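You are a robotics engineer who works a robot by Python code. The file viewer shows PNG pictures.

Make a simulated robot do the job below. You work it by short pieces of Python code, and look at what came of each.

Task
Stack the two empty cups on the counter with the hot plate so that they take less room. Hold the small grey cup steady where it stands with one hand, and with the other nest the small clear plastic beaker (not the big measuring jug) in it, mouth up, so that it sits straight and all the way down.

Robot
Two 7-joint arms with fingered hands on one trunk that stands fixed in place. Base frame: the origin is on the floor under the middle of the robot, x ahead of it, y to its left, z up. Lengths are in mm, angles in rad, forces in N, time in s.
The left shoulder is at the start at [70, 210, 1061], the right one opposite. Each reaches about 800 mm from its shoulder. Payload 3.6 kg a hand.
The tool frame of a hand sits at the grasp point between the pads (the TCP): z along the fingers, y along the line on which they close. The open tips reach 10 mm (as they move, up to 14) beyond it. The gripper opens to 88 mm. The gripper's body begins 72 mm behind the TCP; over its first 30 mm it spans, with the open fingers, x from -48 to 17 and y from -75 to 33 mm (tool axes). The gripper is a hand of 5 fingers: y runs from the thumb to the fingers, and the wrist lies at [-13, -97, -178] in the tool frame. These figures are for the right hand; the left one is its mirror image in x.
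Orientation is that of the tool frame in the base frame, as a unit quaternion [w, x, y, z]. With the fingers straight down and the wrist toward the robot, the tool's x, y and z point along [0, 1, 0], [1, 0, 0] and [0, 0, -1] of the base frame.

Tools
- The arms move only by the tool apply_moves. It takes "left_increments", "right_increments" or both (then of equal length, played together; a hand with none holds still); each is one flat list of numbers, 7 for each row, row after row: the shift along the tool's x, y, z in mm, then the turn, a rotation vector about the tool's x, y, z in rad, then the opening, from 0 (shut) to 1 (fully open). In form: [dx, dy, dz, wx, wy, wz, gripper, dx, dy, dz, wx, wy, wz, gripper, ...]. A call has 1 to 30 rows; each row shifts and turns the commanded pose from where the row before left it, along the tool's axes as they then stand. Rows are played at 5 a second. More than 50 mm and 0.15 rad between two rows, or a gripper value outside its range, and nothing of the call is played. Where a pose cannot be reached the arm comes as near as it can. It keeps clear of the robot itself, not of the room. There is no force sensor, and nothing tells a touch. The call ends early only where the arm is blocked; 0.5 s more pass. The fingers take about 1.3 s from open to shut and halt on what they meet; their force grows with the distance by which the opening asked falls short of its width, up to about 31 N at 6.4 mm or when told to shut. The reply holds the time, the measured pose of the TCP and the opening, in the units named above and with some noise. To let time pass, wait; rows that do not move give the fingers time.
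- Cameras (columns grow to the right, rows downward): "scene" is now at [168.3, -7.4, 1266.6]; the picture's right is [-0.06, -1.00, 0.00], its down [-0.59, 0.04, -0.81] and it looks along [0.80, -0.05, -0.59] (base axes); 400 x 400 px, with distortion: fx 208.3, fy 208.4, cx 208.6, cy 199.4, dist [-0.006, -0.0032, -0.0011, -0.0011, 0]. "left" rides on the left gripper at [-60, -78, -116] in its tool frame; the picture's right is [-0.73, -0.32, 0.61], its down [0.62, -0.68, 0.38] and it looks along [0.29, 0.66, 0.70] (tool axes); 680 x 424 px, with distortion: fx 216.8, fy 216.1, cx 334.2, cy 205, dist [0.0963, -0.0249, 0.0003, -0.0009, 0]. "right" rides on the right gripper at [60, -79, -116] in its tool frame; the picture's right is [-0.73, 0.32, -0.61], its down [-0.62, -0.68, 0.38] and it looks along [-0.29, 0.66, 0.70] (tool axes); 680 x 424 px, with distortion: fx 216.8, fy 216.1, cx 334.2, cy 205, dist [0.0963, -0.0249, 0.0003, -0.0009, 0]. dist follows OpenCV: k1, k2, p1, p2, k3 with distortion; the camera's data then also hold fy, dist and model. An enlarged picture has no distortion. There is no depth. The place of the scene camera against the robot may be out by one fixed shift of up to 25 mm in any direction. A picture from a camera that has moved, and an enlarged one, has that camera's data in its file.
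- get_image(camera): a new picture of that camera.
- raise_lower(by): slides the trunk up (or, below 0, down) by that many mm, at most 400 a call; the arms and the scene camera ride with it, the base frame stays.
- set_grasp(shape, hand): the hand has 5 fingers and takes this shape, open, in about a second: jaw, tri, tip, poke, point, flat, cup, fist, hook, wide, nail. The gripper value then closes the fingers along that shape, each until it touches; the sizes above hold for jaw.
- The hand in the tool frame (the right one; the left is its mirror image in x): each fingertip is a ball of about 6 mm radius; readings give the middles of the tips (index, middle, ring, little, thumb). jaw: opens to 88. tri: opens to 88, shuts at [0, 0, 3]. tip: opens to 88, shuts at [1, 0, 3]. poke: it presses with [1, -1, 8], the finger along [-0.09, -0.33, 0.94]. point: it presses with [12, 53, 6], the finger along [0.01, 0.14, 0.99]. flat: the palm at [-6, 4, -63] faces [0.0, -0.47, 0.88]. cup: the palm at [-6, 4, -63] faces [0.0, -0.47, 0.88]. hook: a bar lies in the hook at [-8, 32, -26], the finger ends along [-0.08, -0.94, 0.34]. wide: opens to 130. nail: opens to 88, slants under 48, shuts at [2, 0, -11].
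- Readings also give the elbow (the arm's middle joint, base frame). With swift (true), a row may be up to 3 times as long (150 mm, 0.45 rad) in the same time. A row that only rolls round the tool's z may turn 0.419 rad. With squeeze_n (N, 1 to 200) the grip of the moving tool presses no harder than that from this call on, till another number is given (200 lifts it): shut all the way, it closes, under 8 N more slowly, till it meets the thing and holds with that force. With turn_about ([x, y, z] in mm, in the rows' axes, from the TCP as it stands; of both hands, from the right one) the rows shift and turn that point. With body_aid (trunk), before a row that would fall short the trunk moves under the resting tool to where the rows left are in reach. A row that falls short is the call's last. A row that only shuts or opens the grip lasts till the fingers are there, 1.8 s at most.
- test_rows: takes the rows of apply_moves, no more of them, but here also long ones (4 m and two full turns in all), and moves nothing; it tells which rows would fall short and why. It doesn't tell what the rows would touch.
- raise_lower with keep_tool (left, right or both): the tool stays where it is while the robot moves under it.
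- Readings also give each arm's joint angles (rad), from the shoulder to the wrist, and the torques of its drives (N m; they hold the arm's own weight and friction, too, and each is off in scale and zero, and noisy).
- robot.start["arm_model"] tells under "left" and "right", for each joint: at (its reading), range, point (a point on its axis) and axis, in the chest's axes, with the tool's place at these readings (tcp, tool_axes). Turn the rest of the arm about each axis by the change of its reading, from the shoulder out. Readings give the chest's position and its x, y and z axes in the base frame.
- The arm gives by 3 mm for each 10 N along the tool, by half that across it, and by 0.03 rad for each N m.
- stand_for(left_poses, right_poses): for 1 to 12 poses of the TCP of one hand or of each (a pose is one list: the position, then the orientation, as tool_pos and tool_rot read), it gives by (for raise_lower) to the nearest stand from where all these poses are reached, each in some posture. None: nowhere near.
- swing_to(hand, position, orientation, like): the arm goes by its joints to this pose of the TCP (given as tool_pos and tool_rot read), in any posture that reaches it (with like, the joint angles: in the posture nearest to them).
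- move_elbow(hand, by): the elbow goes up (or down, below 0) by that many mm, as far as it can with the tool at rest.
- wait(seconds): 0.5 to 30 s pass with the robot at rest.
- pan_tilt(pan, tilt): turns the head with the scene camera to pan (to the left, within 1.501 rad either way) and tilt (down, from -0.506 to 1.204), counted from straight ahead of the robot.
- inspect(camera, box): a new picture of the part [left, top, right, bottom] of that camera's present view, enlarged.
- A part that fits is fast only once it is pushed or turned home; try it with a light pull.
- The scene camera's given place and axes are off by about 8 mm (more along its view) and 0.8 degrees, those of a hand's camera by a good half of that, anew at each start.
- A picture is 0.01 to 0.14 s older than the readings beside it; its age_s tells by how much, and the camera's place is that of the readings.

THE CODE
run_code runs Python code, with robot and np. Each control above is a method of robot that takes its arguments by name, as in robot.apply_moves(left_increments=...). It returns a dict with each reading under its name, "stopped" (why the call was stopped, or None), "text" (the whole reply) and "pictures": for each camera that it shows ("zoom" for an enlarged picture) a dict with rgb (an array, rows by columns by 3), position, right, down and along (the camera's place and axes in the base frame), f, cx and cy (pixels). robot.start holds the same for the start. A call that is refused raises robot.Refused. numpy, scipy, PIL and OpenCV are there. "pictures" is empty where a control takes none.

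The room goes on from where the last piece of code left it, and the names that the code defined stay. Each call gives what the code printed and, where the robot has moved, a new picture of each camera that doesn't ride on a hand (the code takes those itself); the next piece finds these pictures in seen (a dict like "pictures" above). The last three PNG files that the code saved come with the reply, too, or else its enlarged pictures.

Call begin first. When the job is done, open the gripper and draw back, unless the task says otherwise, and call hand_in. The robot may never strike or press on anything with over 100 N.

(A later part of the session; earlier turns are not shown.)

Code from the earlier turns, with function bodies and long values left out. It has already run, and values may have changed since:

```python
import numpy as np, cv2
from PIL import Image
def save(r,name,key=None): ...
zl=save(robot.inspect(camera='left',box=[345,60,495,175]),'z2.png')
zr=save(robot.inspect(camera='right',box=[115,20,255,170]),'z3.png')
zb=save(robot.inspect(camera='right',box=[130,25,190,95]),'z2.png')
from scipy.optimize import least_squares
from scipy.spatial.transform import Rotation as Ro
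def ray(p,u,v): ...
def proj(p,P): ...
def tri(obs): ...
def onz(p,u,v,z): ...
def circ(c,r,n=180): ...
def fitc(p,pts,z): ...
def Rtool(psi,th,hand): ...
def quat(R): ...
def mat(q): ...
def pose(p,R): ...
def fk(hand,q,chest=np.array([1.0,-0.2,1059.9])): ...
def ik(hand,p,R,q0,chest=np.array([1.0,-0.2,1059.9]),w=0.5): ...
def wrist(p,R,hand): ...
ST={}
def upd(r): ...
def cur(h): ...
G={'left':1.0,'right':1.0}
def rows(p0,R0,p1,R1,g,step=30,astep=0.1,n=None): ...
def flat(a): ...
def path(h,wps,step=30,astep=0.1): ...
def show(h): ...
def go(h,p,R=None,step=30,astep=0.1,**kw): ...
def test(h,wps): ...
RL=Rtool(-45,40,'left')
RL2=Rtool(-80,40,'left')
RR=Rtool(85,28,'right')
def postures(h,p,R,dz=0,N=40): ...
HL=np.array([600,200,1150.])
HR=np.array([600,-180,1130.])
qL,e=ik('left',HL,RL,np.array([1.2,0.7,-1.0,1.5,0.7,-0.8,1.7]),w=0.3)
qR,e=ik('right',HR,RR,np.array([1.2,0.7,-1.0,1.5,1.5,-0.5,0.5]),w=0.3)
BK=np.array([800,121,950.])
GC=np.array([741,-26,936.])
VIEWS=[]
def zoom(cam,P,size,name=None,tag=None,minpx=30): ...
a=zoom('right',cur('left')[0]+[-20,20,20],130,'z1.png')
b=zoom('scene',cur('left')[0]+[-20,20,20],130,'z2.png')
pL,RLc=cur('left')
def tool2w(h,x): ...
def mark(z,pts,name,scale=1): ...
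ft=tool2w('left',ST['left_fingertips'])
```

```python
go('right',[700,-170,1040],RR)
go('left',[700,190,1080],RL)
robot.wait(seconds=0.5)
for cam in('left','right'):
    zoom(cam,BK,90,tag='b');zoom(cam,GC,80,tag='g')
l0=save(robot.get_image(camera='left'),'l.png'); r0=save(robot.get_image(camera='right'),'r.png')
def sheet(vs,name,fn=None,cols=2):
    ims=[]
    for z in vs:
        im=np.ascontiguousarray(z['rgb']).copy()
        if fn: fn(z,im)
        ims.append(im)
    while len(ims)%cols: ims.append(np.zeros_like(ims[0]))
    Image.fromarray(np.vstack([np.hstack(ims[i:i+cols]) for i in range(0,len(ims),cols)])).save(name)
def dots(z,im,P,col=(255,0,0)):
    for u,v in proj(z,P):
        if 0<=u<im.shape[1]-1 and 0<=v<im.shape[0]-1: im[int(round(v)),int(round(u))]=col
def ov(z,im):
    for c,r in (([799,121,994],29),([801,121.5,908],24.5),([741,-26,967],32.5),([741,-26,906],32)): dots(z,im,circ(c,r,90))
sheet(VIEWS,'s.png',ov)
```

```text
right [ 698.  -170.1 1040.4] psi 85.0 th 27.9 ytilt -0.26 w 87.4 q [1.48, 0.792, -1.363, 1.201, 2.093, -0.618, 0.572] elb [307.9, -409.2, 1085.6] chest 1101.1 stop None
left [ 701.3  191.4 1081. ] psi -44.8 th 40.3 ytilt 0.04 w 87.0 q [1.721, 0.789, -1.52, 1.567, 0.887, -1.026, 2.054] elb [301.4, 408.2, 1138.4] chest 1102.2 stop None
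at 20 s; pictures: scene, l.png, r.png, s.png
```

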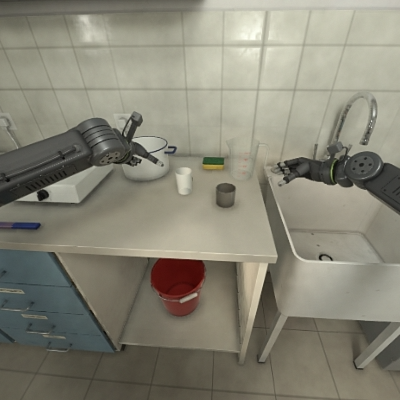

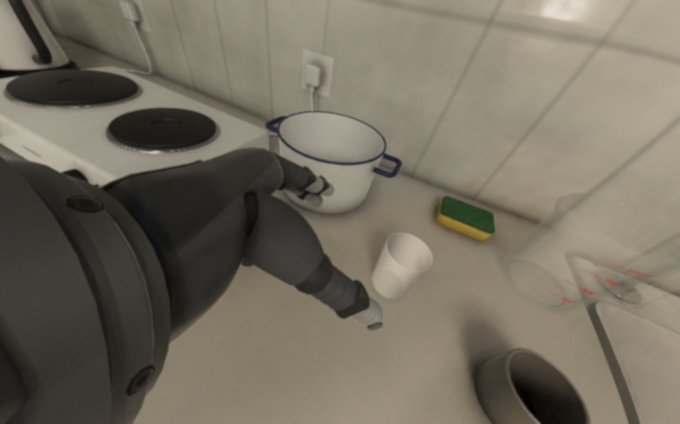

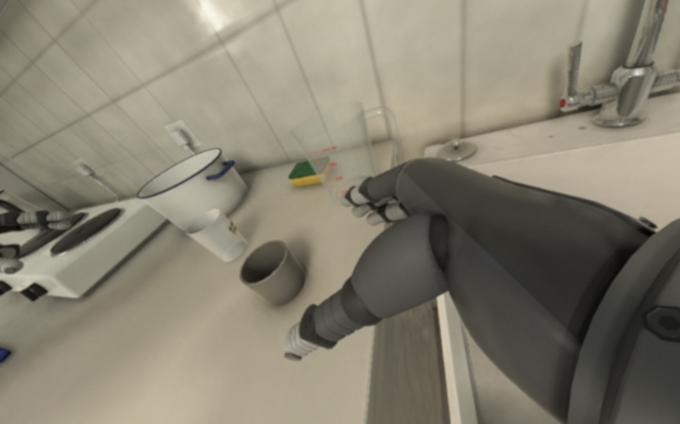

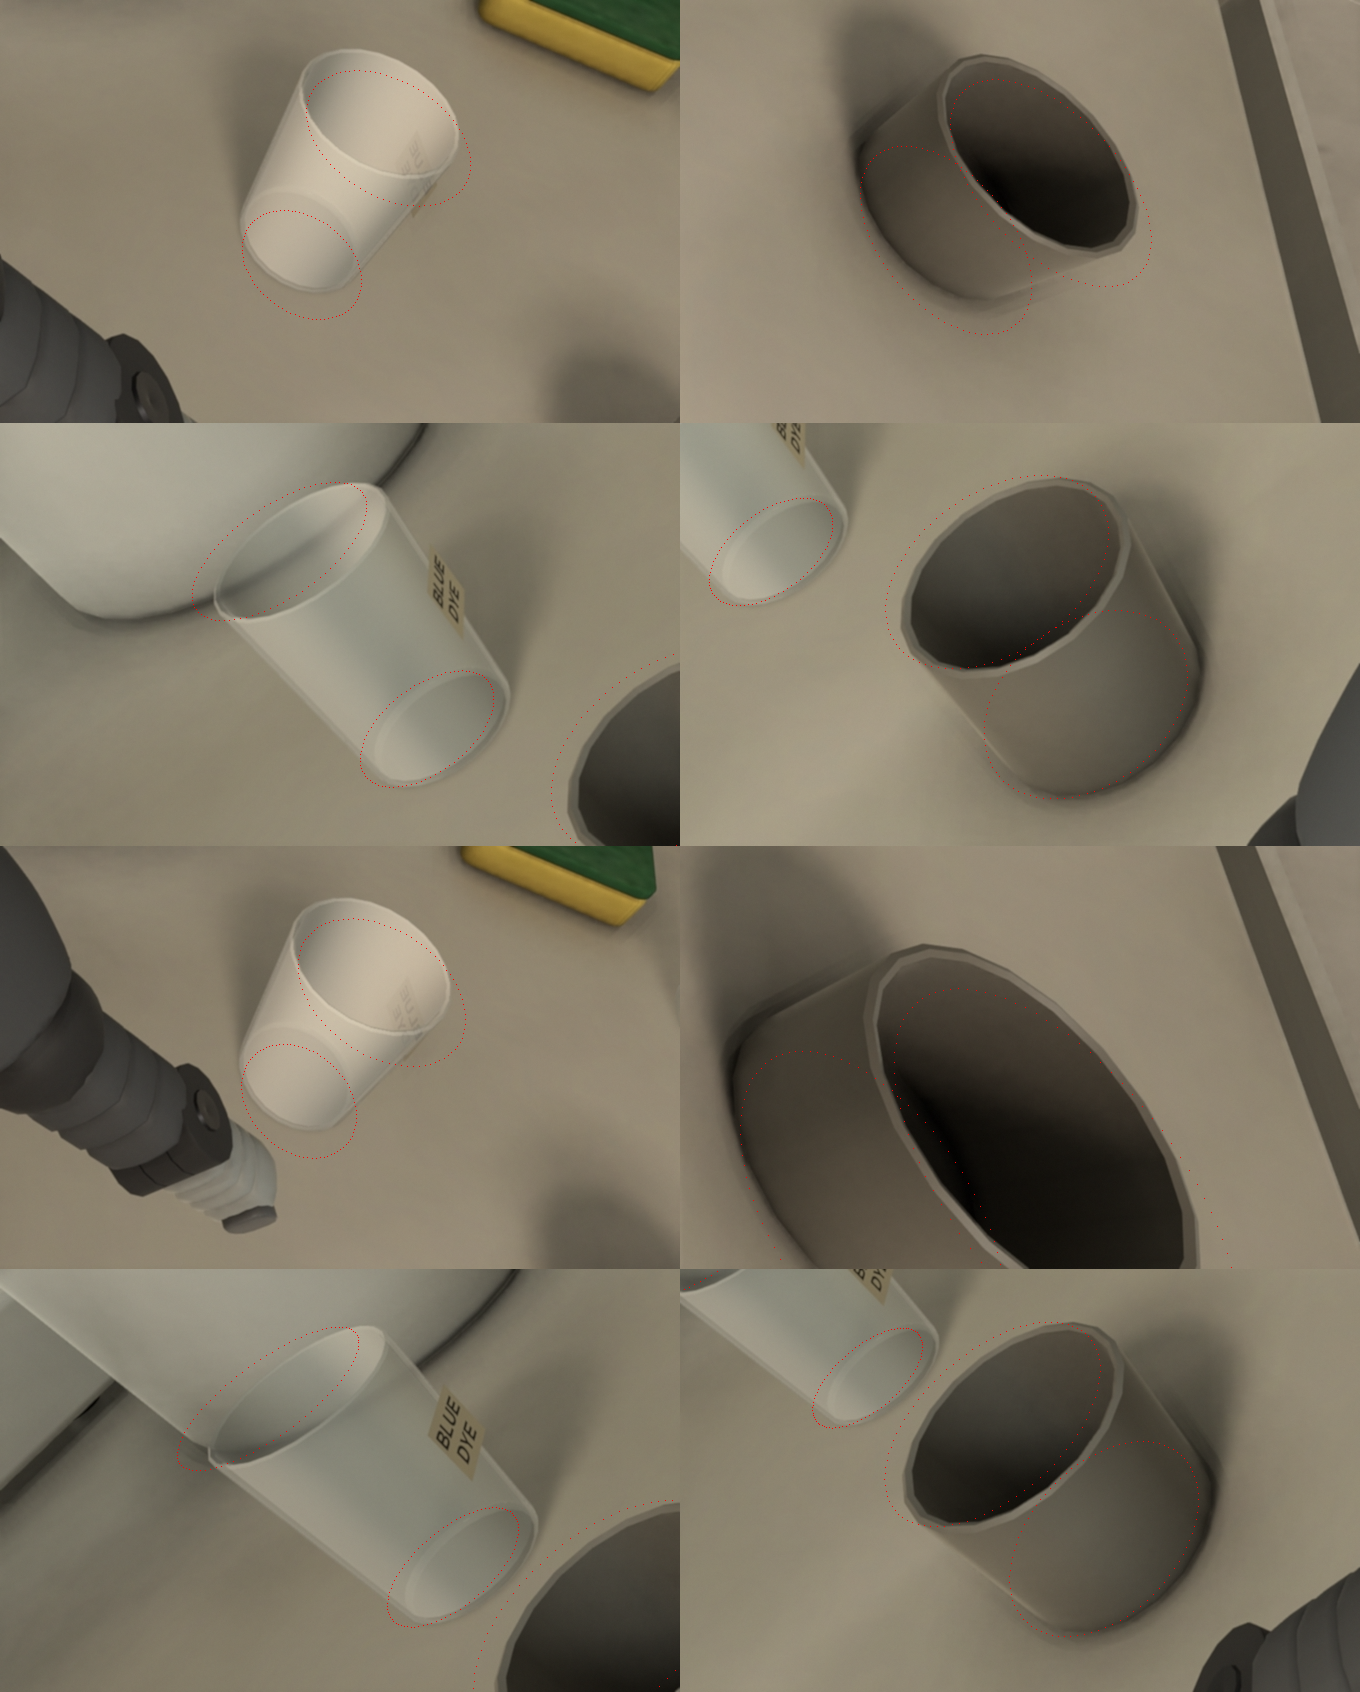

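```python
FT={}
for h in('left','right'):
    ft=tool2w(h,ST[h+'_fingertips'])
    FT[h]=[zoom(h,ft[4],30),zoom(h,ft[0],30)]
    for z in FT[h]: z['ft']=ft
def ovf(z,im):
    for P in z['ft']:
        u,v=proj(z,P)[0];d=(P-z['position'])@z['along']
        if abs(u)<3000 and abs(v)<3000:
            n=(P-z['position']);n/=np.linalg.norm(n);e1=np.cross(n,[0,0,1]);e1/=np.linalg.norm(e1);e2=np.cross(n,e1)
            a=np.linspace(0,6.283,80)[:,None];dots(z,im,P+6*(np.cos(a)*e1+np.sin(a)*e2));cv2.circle(im,(int(u),int(v)),2,(255,0,0),-1)
sheet(FT['left']+FT['right'],'s.png',ovf)
OBS=[]
def add(z,name,pts,off=(0,0)): OBS.append((z,name,np.array(pts,float)-off))
V=VIEWS
add(V[0],'brim',[(299,95),(315,60),(355,49),(405,61),(445,96),(460,135),(440,170),(400,178),(350,163),(315,130)])
add(V[0],'bbase',[(240,228),(255,265),(290,288),(325,292),(348,280)])
add(V[1],'grim',[(937,100),(948,65),(980,53),(1030,69),(1090,117),(1128,170),(1138,210),(1125,245),(1090,256),(1030,240),(975,190),(946,145)],(680,0))
add(V[1],'gbase',[(860,165),(875,215),(920,268),(980,299)],(680,0))
add(V[2],'brim',[(214,600),(235,620),(290,610),(350,570),(386,520),(385,493),(355,482),(300,500)],(0,423))
add(V[2],'bbase',[(511,695),(495,740),(440,781),(400,784)],(0,423))
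add(V[3],'grim',[(901,620),(915,565),(960,515),(1055,478),(1110,490),(1132,540),(1105,610),(1030,668),(965,679),(920,660)],(680,423))
add(V[3],'gbase',[(1200,675),(1175,745),(1120,786),(1060,796)],(680,423))
add(V[4],'brim',[(290,945),(305,910),(345,897),(400,912),(440,950),(451,990),(435,1025),(395,1035),(345,1022),(305,985)],(0,846))
add(V[4],'bbase',[(238,1065),(252,1102),(285,1125),(315,1130),(340,1120)],(0,846))
add(V[5],'grim',[(864,1020),(880,965),(925,943),(970,951),(1075,1020),(1150,1115),(1195,1215),(890,1100),(975,1230)],(680,846))
add(V[6],'brim',[(208,1450),(230,1466),(290,1453),(350,1405),(385,1350),(370,1326),(330,1335)],(0,1269))
add(V[6],'bbase',[(538,1530),(520,1570),(470,1612),(430,1623)],(0,1269))
add(V[7],'grim',[(903,1480),(920,1425),(985,1360),(1070,1323),(1110,1335),(1124,1375),(1095,1450),(1010,1520),(960,1532),(918,1517)],(680,1269))
add(V[7],'gbase',[(1213,1490),(1195,1555),(1140,1610),(1075,1630)],(680,1269))
zl['cam']='left';zr['cam']='right';zb['cam']='right'
add(zb,'brim',[(218,80),(265,46),(330,58),(400,95),(451,170),(400,204),(330,188),(260,150)])
add(zb,'bbase',[(231,315),(405,360),(350,387),(280,365)])
add(zl,'brim',[(119,272),(140,227),(183,207),(207,228),(190,264),(143,290)])
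add(zl,'grim',[(391,152),(425,99),(497,71),(532,97),(505,146),(430,179)])
add(zr,'grim',[(341,288),(375,261),(425,278),(447,313),(410,339),(362,321)])
def corr(z,c):
    Rc=np.stack([z['right'],z['down'],z['along']],1)
    R2=Rc@Ro.from_rotvec(c[3:]).as_matrix()
    o=dict(z);o['position']=np.array(z['position'])+Rc@c[:3];o['right'],o['down'],o['along']=R2.T
    return o
def model(x):
    bx,by,gx,gy,z0,hb,hg,rb,rbb,rg,rgb=x[:11]
    return dict(brim=([bx,by,z0+hb],rb),bbase=([bx,by,z0],rbb),grim=([gx,gy,z0+hg],rg),gbase=([gx,gy,z0],rgb)),{'left':x[11:17],'right':x[17:23]}
def cres(z,c,r,pts):
    C=proj(z,circ(c,r,360));T=np.roll(C,-1,0)-np.roll(C,1,0);N=np.stack([T[:,1],-T[:,0]],1);N/=np.linalg.norm(N,axis=1)[:,None]
    i=np.linalg.norm(pts[:,None]-C[None],axis=2).argmin(1)
    return ((pts-C[i])*N[i]).sum(1)*((np.array(c)-z['position'])@z['along'])/z['f']
PT=[]
def res(x):
    M,cc=model(x);o=[cres(corr(z,cc[z['cam']]),*M[n],pts)/0.8 for z,n,pts in OBS]
    for z,P,uv,s in PT:
        zz=corr(z,cc[z['cam']]);o.append((proj(zz,P)[0]-uv)*((P-z['position'])@z['along'])/z['f']/s)
    for h in cc: o.append(cc[h]/np.array([3,3,3,.007,.007,.007]))
    return np.concatenate(o)
x0=np.r_[803,121,745,-26,906,87,60,29,24.5,32.5,32,np.zeros(12)]
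def solve(x0):
    s=least_squares(res,x0,x_scale=np.r_[np.ones(11),[1,1,1,.002,.002,.002]*2],loss='soft_l1')
    print(s.x[:11].round(1),s.x[11:].round(4),np.sqrt(np.mean(s.fun**2)).round(2))
    print(np.sqrt(np.diag(np.linalg.inv(s.jac.T@s.jac)))[:11].round(1));return s.x
X=solve(x0)
def ov(z,im):
    M,cc=model(X)
    for c,r in M.values(): dots(corr(z,cc[z['cam']]),im,circ(c,r,90))
sheet(VIEWS,'s2.png',ov)
```

```text
[809.7 125.9 747.  -24.6 900.2  84.9  58.7  29.7  25.1  33.7  31.3] [-2.2777e+00  2.0849e+00 -2.4092e+00 -4.1000e-03 -3.1000e-03  5.4000e-03
 -6.7490e-01  9.2190e-01  5.5581e+00  2.0000e-03 -2.8000e-03  4.0000e-03] 0.7
[2.1 0.7 2.1 0.7 1.6 0.7 0.8 0.2 0.4 0.2 0.5]
at 20 s; pictures: s.png, s2.png
```

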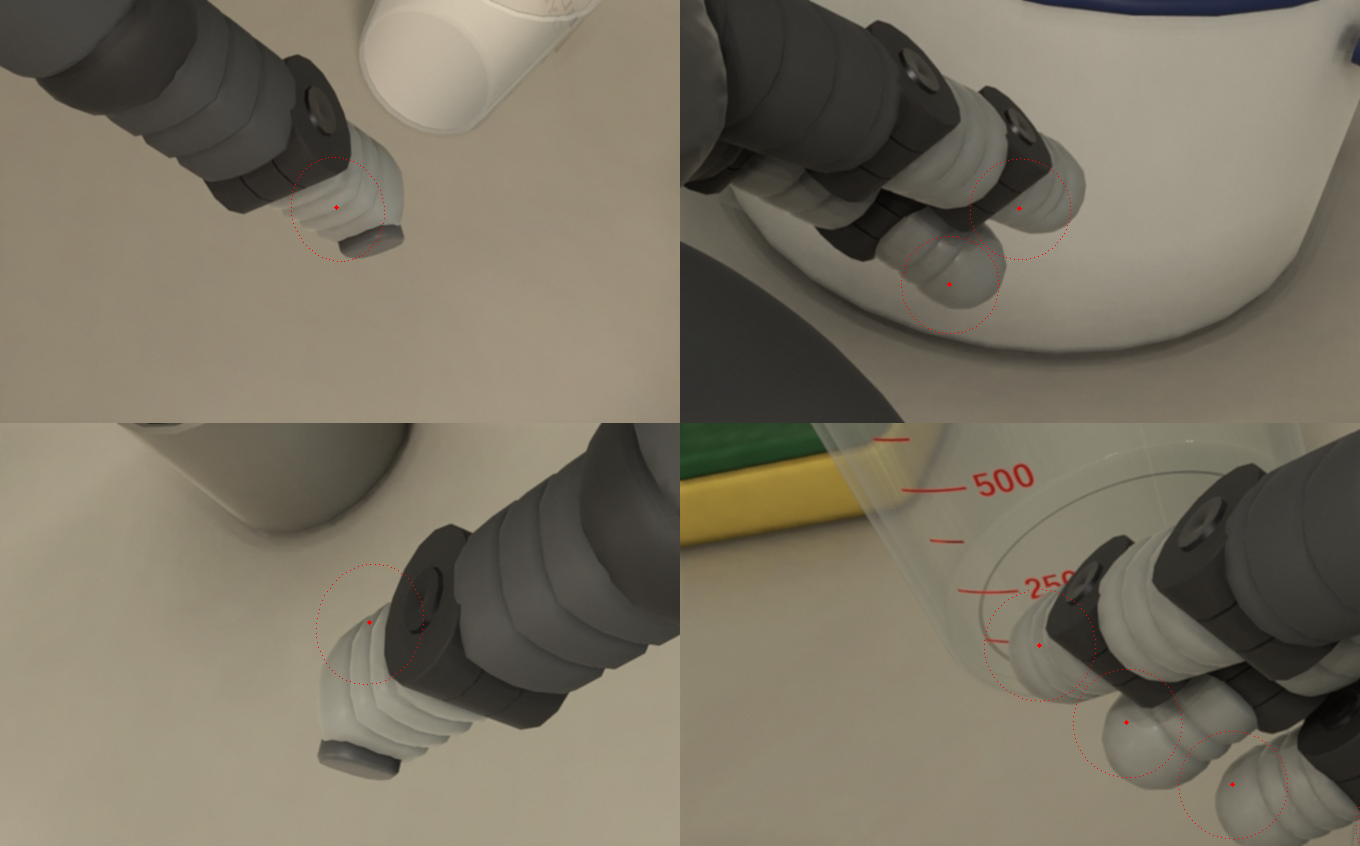

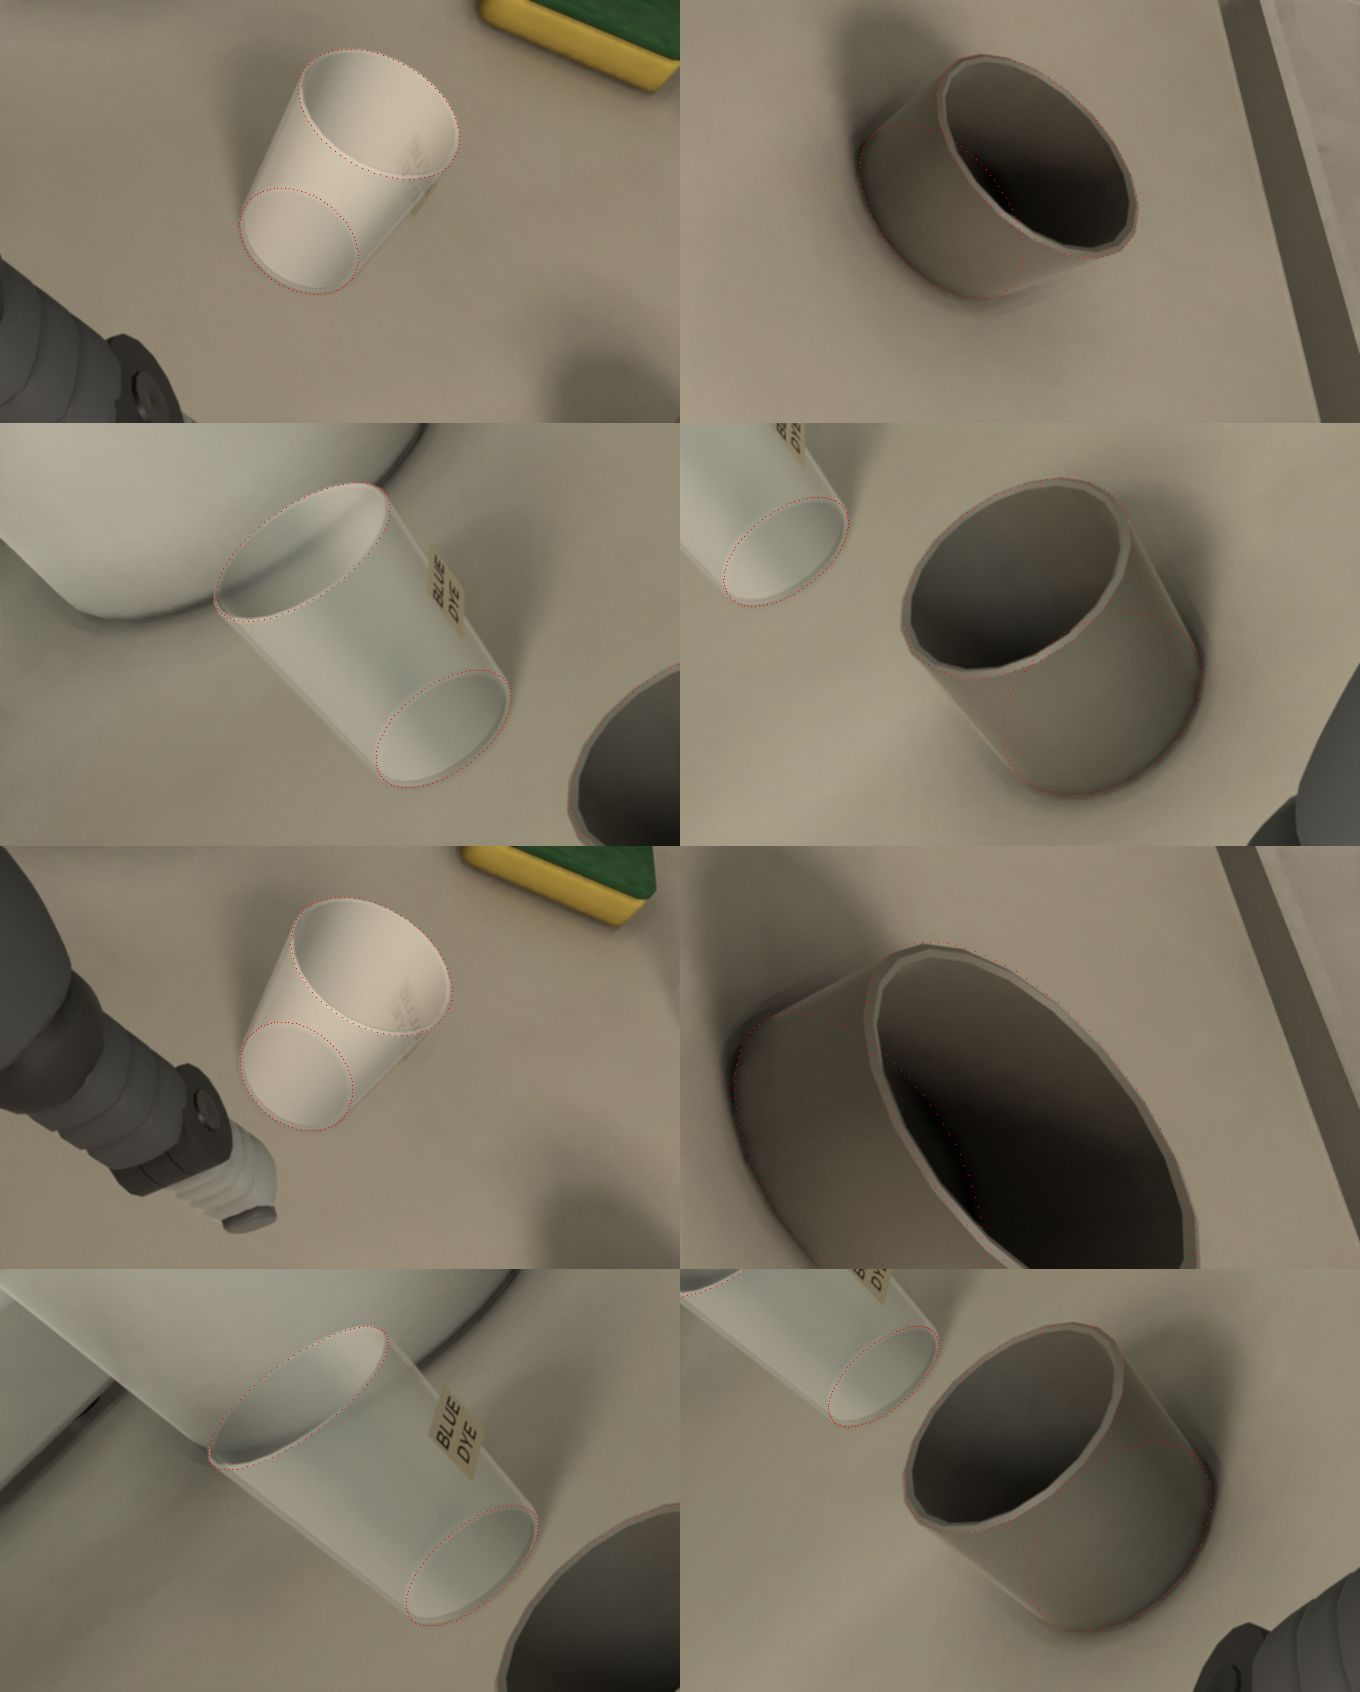

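```python
PT=[(FT['left'][0],FT['left'][0]['ft'][4],np.array([358,195]),1.2),(FT['left'][1],FT['left'][1]['ft'][0],np.array([360,183]),1.),(FT['left'][1],FT['left'][1]['ft'][1],np.array([280,265]),1.),
(FT['right'][0],FT['right'][0]['ft'][4],np.array([375,277]),1.2),(FT['right'][1],FT['right'][1]['ft'][0],np.array([380,227]),1.),(FT['right'][1],FT['right'][1]['ft'][1],np.array([475,314]),1.),(FT['right'][1],FT['right'][1]['ft'][2],np.array([588,377]),1.)]
X=solve(X)
M,CC=model(X)
def ovf2(z,im): ovf(corr(z,CC[z['cam']]),im)
sheet(FT['left']+FT['right'],'s.png',ovf2)
print('inner',fitc(corr(V[3],CC['right']),np.array([(910,618),(922,570),(965,522),(1055,486),(1103,497),(1121,540),(1097,604),(1027,659),(967,669),(927,652)])-[680,423],M['grim'][0][2]))
B=np.array(M['bbase'][0]);Gc=np.array(M['gbase'][0])
RR=Rtool(82,28,'right')
test('right',[(Gc+[-10,-75,70],RR),(Gc+[0,0,39],RR)])
test('left',[(B+[-40,40,110],RL),(B+[0,0,74],RL),(B+[0,0,160],RL),(Gc+[0,0,160],RL2),(Gc+[0,0,75],RL2)])
```

```text
[811.3 125.9 748.6 -24.5 900.8  84.5  58.8  29.7  25.3  33.6  31.1] [-1.6422e+00  1.5763e+00 -1.6431e+00 -3.7000e-03 -4.1000e-03  1.7000e-03
 -1.3036e+00 -5.7660e-01  6.6463e+00  2.0000e-03 -1.2000e-03  4.2000e-03] 0.78
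[1.2 0.6 1.  0.6 1.  0.6 0.7 0.2 0.4 0.2 0.5]
inner (array([748.3, -24.2,  31.1]), np.float64(0.6))
every row is in reach
right fingertips at the last pose, as now bent (base frame): [[798.0, -28.0, 943.0], [798.0, -33.0, 930.0], [797.0, -43.0, 919.0], [792.0, -62.0, 915.0], [699.0, -17.0, 939.0]]
every row is in reach
left fingertips at the last pose, as now bent (base frame): [[799.0, -22.0, 979.0], [798.0, -14.0, 967.0], [735.0, 23.0, 989.0], [732.0, 33.0, 985.0], [700.0, -34.0, 974.0]]
at 20 s; pictures: scene, s.png
```

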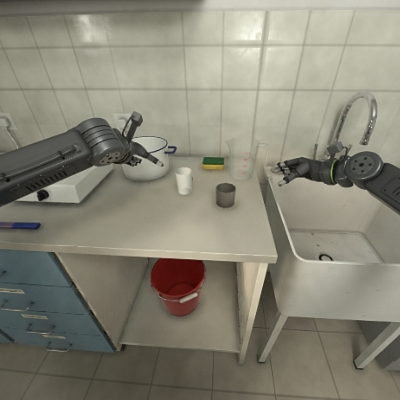

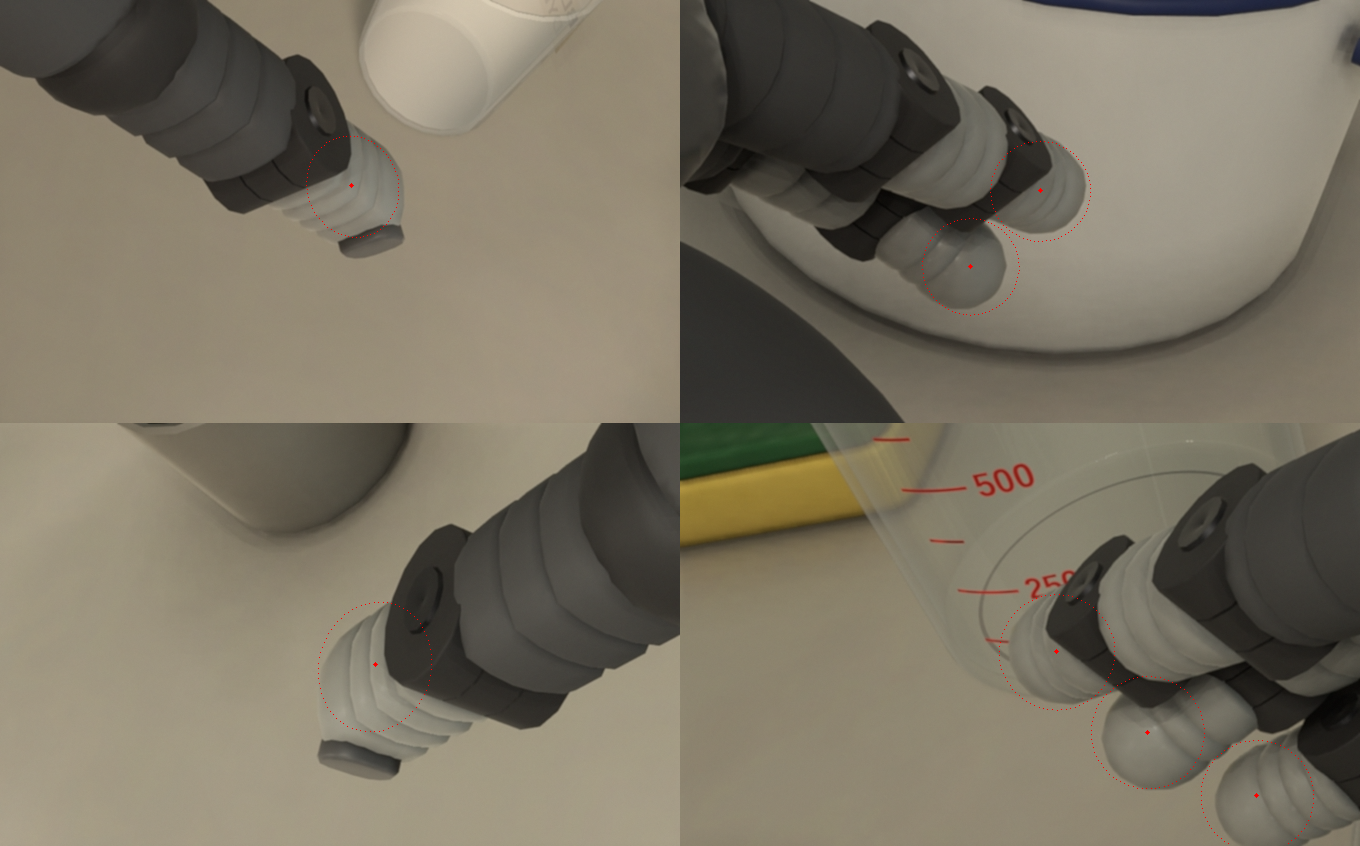

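```python
hd=np.array([np.cos(np.radians(82)),np.sin(np.radians(82)),0])
PR=Gc+[0,0,39]+hd*1.0
go('right',PR-hd*62+[0,0,33],RR,step=20)
robot.wait(seconds=0.5)
a=zoom('right',GC,100,tag='g')
b=zoom('left',Gc+[0,-30,40],140)
c=zoom('scene',Gc+[0,-60,50],200,'z1.png')
sheet([a,b],'s.png',ov)
```

```text
right [741.3 -83.9 971.2] psi 82.0 th 27.7 ytilt -0.14 w 87.4 q [1.408, 0.529, -1.443, 1.011, 2.025, -0.422, 0.613] elb [347.3, -341.0, 1060.9] chest 1101.8 stop None
at 22 s; pictures: scene, z1.png, s.png
```

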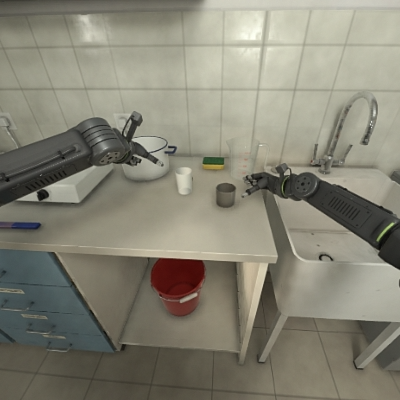

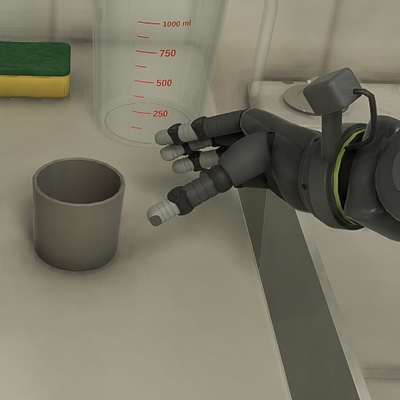

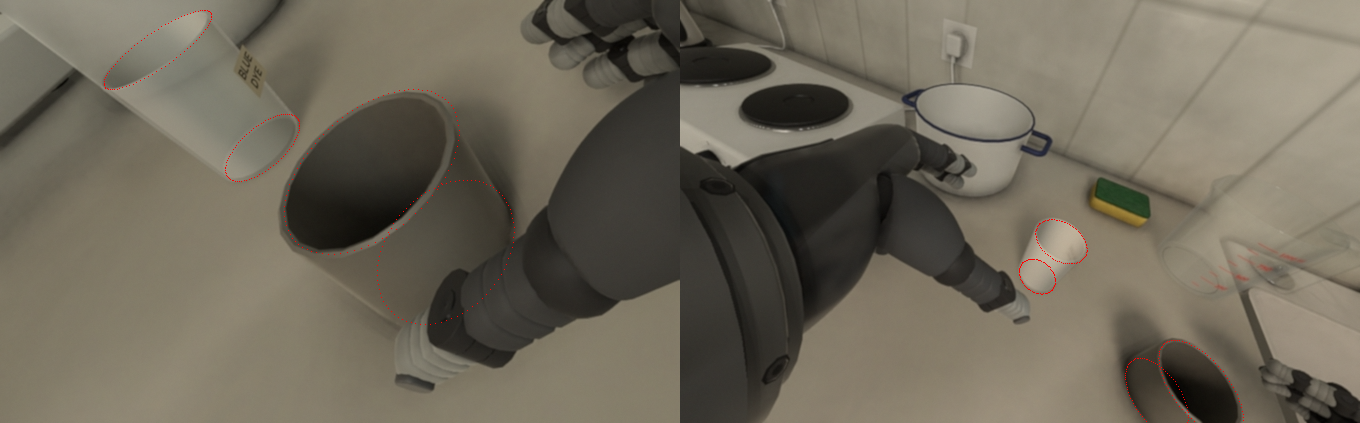

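```python
go('right',PR-hd*15+[0,0,9],RR,step=10)
upd(robot.wait(seconds=0.5))
go('right',PR,RR,step=6)
upd(robot.wait(seconds=0.5));show('right');print(PR,tool2w('right',ST['right_fingertips']).round(),ST['right_joint torques'])
a=zoom('right',GC,100)
b=zoom('left',Gc+[0,-10,40],90)
c=zoom('scene',Gc+[0,-40,40],140,'z1.png')
sheet([a,b],'s.png',ov)
```

```text
right [744.9 -38.8 950.8] psi 82.3 th 28.2 ytilt -0.23 w 87.4 q [1.407, 0.419, -1.517, 0.948, 2.012, -0.344, 0.653] elb [356.9, -308.5, 1055.9] chest 1101.9 stop None
right [750.4 -23.9 938.4] psi 81.8 th 28.2 ytilt 0.3 w 87.4 q [1.379, 0.363, -1.487, 0.883, 2.014, -0.34, 0.611] elb [358.7, -292.2, 1047.9] chest 1101.5 stop None
right [750.4 -24.  938.5] psi 81.8 th 28.2 ytilt 0.3 w 87.4 q [1.379, 0.363, -1.487, 0.883, 2.014, -0.34, 0.611] elb [358.7, -292.2, 1047.9] chest 1101.5 stop None
[748.6959056  -23.46451045 939.79620598] [[799. -27. 942.]
 [799. -33. 929.]
 [798. -42. 919.]
 [793. -61. 914.]
 [702. -15. 938.]] [11.63, 0.67, 3.86, 1.14, 0.13, 0.31, 0.0]
at 26 s; pictures: scene, z1.png, s.png
```

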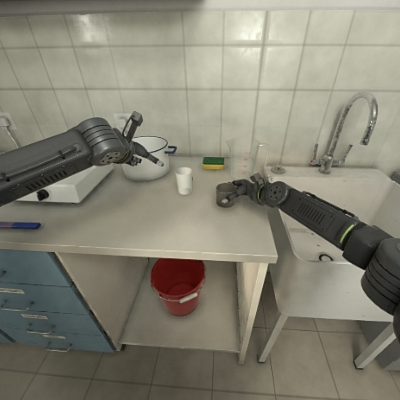

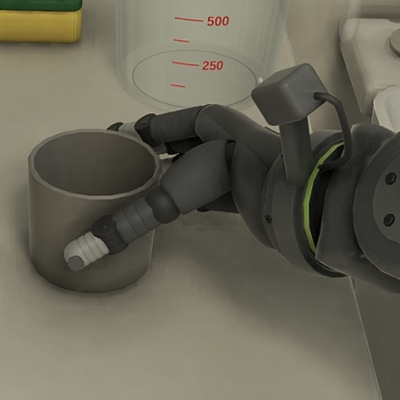

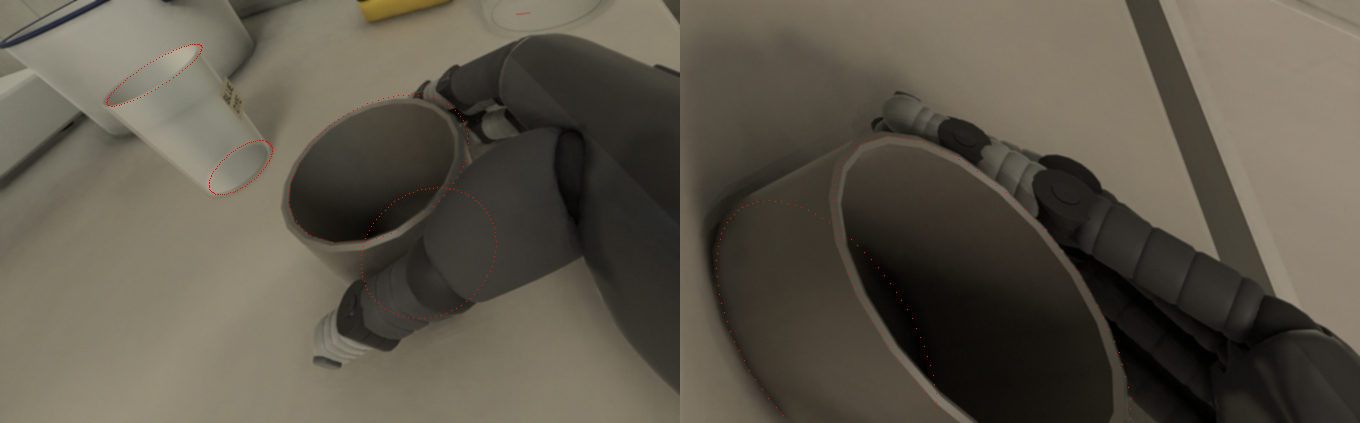

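```python
def shift(h,d,n=1,**kw):
    p,R=cur(h);r=upd(robot.apply_moves(**{h+'_increments':flat(rows(p,R,p+np.array(d,float),R,G[h],n=n))},**kw));show(h);return r
def grip(h,g,n=1,**kw):
    G[h]=g;r=upd(robot.apply_moves(**{h+'_increments':[0,0,0,0,0,0,g]*n},**kw));show(h);print(ST[h+'_fingertips']);return r
shift('right',[-1.3,0.3,0.5])
grip('right',0.86,squeeze_n=7)
grip('right',0.0,n=2,squeeze_n=7)
upd(robot.wait(seconds=0.8));show('right');print(ST['right_fingertips'])
a=zoom('right',GC,100)
b=zoom('left',Gc+[0,-10,40],90)
c=zoom('scene',Gc+[0,-40,40],140,'z1.png')
sheet([a,b],'s.png',ov)
```

```text
right [747.3 -24.8 939.4] psi 81.8 th 28.2 ytilt 0.3 w 87.4 q [1.382, 0.372, -1.499, 0.902, 2.007, -0.33, 0.63] elb [364.0, -291.9, 1048.1] chest 1101.5 stop None
right [747.3 -24.8 939.4] psi 81.8 th 28.2 ytilt 0.3 w 75.0 q [1.382, 0.372, -1.499, 0.902, 2.007, -0.332, 0.63] elb [362.9, -294.3, 1048.6] chest 1101.5 stop None
[[4.6, 42.6, 2.7], [-9.1, 44.1, 3.5], [-22.9, 44.1, -0.8], [-36.2, 43.5, -14.7], [0.0, -44.4, 2.8]]
right [747.3 -24.7 939.3] psi 81.8 th 28.2 ytilt 0.3 w 60.3 q [1.382, 0.372, -1.499, 0.902, 2.005, -0.33, 0.628] elb [361.2, -293.1, 1048.3] chest 1101.5 stop None
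[[5.3, 37.2, 2.0], [-8.3, 37.4, 3.3], [-23.3, 35.4, -0.3], [-34.7, 33.9, -11.5], [0.2, -35.7, 3.3]]
right [747.3 -24.7 939.3] psi 81.8 th 28.2 ytilt 0.3 w 60.6 q [1.382, 0.372, -1.499, 0.902, 2.005, -0.332, 0.628] elb [361.2, -293.1, 1048.3] chest 1101.5 stop None
[[5.3, 37.2, 2.0], [-8.3, 37.4, 3.3], [-23.3, 35.4, -0.3], [-35.0, 34.0, -9.8], [0.2, -35.7, 3.3]]
at 30 s; pictures: scene, z1.png, s.png
```

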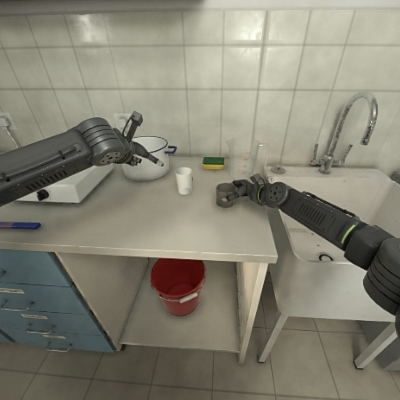

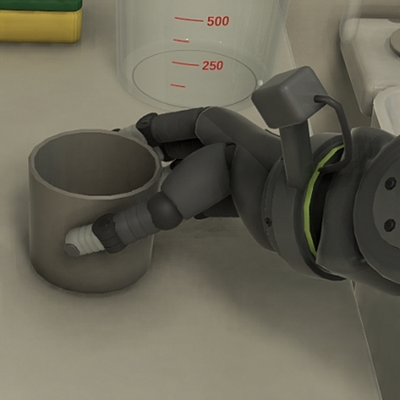

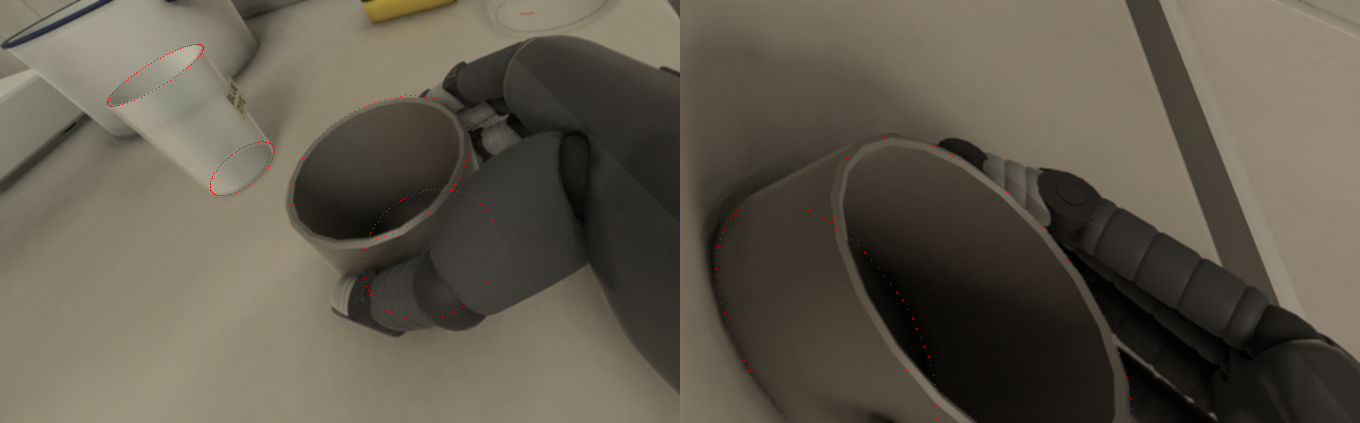

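```python
hl=np.array([np.cos(np.radians(-45)),np.sin(np.radians(-45)),0])
PL=B+[0,0,74.5]-hl*2.8
go('left',PL-hl*45+[0,0,35],RL,step=20)
upd(robot.wait(seconds=0.5));show('left');show('right')
a=zoom('left',B+[0,0,50],100,tag='b')
b=zoom('right',B+[-10,10,70],130)
c=zoom('scene',B+[-20,30,80],160,'z1.png')
sheet([a,b],'s.png',ov)
```

```text
left [ 777.5  160.1 1009.6] psi -44.8 th 40.0 ytilt 0.2 w 87.0 q [1.616, 0.529, -1.6, 1.155, 0.833, -0.803, 2.046] elb [351.1, 340.2, 1114.2] chest 1099.1 stop None
left [ 777.7  160.2 1009.5] psi -44.4 th 40.0 ytilt 0.39 w 87.0 q [1.616, 0.527, -1.6, 1.155, 0.833, -0.805, 2.047] elb [351.1, 340.2, 1114.2] chest 1099.1 stop None
right [747.5 -25.1 939.8] psi 81.8 th 28.2 ytilt 0.3 w 60.6 q [1.401, 0.375, -1.534, 0.908, 2.042, -0.321, 0.625] elb [362.2, -296.4, 1052.4] chest 1099.1 stop None
at 32 s; pictures: scene, z1.png, s.png
```

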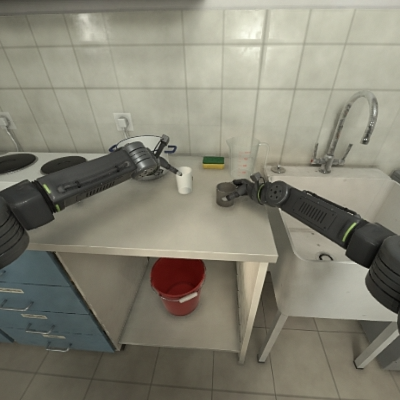

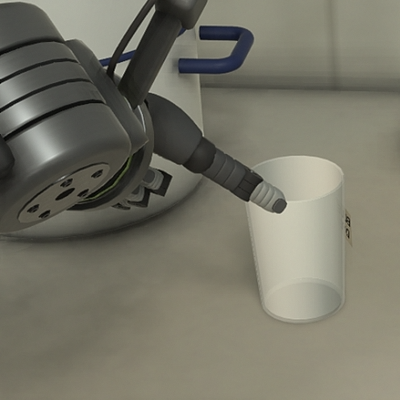

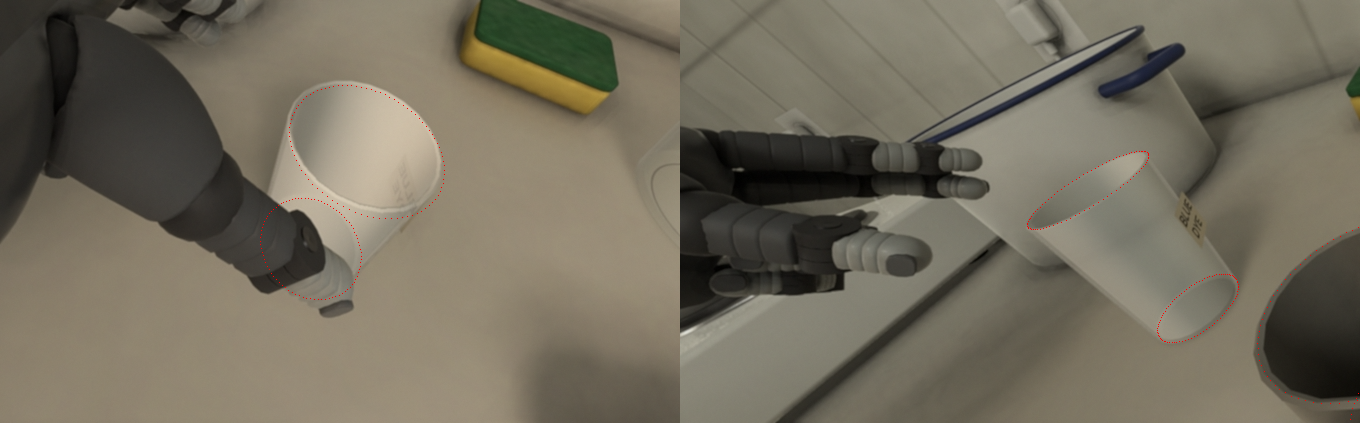

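```python
add(a,'brim',[(288,125),(300,93),(340,80),(390,92),(430,130),(443,170),(428,202),(390,213),(335,198),(302,165)])
add(b,'brim',[(1027,227),(1050,225),(1100,202),(1140,172),(1149,156),(1135,151),(1090,171),(1045,203)],(680,0))
X=solve(X);M,CC=model(X);B=np.array(M['bbase'][0]);Gc=np.array(M['gbase'][0])
PL=np.array(M['brim'][0])-[0,0,10.3]-hl*2.8
go('left',PL-hl*12+[0,0,8],RL,step=10)
upd(robot.wait(seconds=0.5))
go('left',PL,RL,step=5)
upd(robot.wait(seconds=0.5));show('left');print(PL)
a=zoom('left',B+[0,0,60],100)
b=zoom('right',B+[-10,10,60],110)
c=zoom('scene',B+[-10,20,60],130,'z1.png')
sheet([a,b],'s.png',ov)
```

```text
[812.  126.  749.1 -24.5 900.8  84.4  58.8  29.7  25.4  33.6  31. ] [-1.1868e+00  2.7913e+00 -1.3690e+00 -1.1000e-03 -4.8000e-03 -6.0000e-04
 -1.4631e+00 -8.6010e-01  7.0024e+00  2.3000e-03 -5.0000e-04  4.1000e-03] 0.81
[1.  0.6 1.  0.6 0.9 0.7 0.7 0.2 0.4 0.2 0.5]
left [801.3 135.6 983.1] psi -45.3 th 40.0 ytilt -0.02 w 87.0 q [1.564, 0.393, -1.59, 0.953, 0.841, -0.73, 2.002] elb [364.4, 303.1, 1096.1] chest 1099.1 stop None
left [809.1 128.  976.1] psi -45.0 th 39.9 ytilt -0.19 w 87.0 q [1.548, 0.333, -1.587, 0.864, 0.845, -0.707, 1.986] elb [368.5, 282.7, 1093.7] chest 1099.1 stop None
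left [809.1 127.8 975.7] psi -45.0 th 39.9 ytilt -0.19 w 87.0 q [1.546, 0.333, -1.587, 0.864, 0.843, -0.707, 1.988] elb [368.5, 282.7, 1093.7] chest 1099.1 stop None
[810.04616172 127.94673976 974.88674821]
at 36 s; pictures: scene, z1.png, s.png
```

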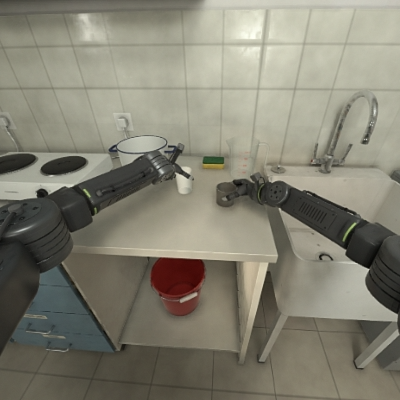

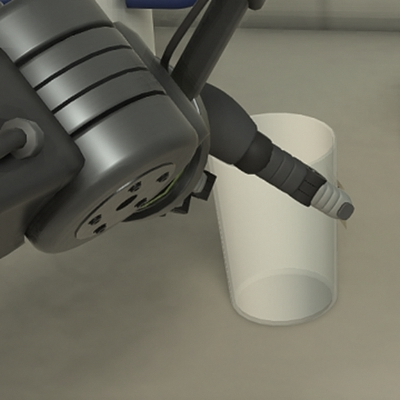

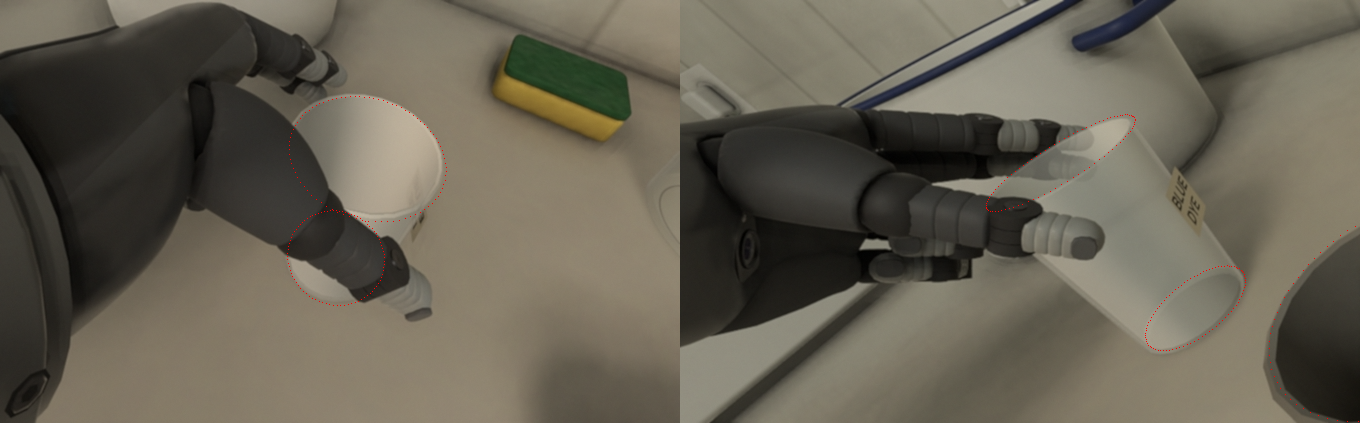

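```python
shift('left',[0.8,0,-0.6])
grip('left',0.76,squeeze_n=5)
grip('left',0.0,n=2,squeeze_n=5)
upd(robot.wait(seconds=0.8));show('left');print(ST['left_fingertips']);show('right')
a=zoom('left',B+[0,0,60],100)
b=zoom('right',B+[-10,10,60],110)
c=zoom('scene',B+[-10,20,60],130,'z1.png')
sheet([a,b],'s.png',ov)
```

```text
left [810.3 129.2 974.3] psi -45.0 th 39.8 ytilt -0.18 w 87.0 q [1.545, 0.335, -1.587, 0.864, 0.843, -0.705, 1.988] elb [370.7, 283.8, 1093.4] chest 1099.1 stop None
left [810.3 129.2 974.3] psi -45.0 th 39.8 ytilt -0.18 w 68.0 q [1.545, 0.335, -1.587, 0.864, 0.843, -0.705, 1.988] elb [370.7, 283.8, 1093.4] chest 1099.1 stop None
[[-7.1, 39.1, 4.4], [7.0, 40.1, 3.5], [20.8, -6.0, -47.0], [29.5, -7.2, -52.1], [-0.2, -40.3, 2.9]]
left [810.4 129.2 974.2] psi -45.0 th 39.8 ytilt -0.18 w 54.1 q [1.545, 0.335, -1.587, 0.864, 0.841, -0.705, 1.988] elb [370.7, 283.8, 1093.4] chest 1099.1 stop None
[[-7.3, 32.4, 4.3], [6.6, 32.1, 3.6], [20.3, -6.3, -52.3], [30.4, -6.6, -56.9], [0.1, -34.1, 2.5]]
left [810.3 129.2 974.3] psi -45.0 th 39.8 ytilt -0.18 w 54.1 q [1.545, 0.335, -1.587, 0.864, 0.841, -0.705, 1.988] elb [370.7, 283.8, 1093.4] chest 1099.1 stop None
[[-7.3, 32.4, 4.3], [6.6, 32.1, 3.6], [21.1, -5.1, -54.4], [31.8, -4.7, -58.1], [0.1, -34.1, 2.5]]
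right [747.6 -25.3 939.8] psi 81.9 th 28.2 ytilt 0.34 w 61.0 q [1.401, 0.375, -1.534, 0.909, 2.04, -0.321, 0.625] elb [362.2, -296.4, 1052.4] chest 1099.1 stop None
at 41 s; pictures: scene, z1.png, s.png
```

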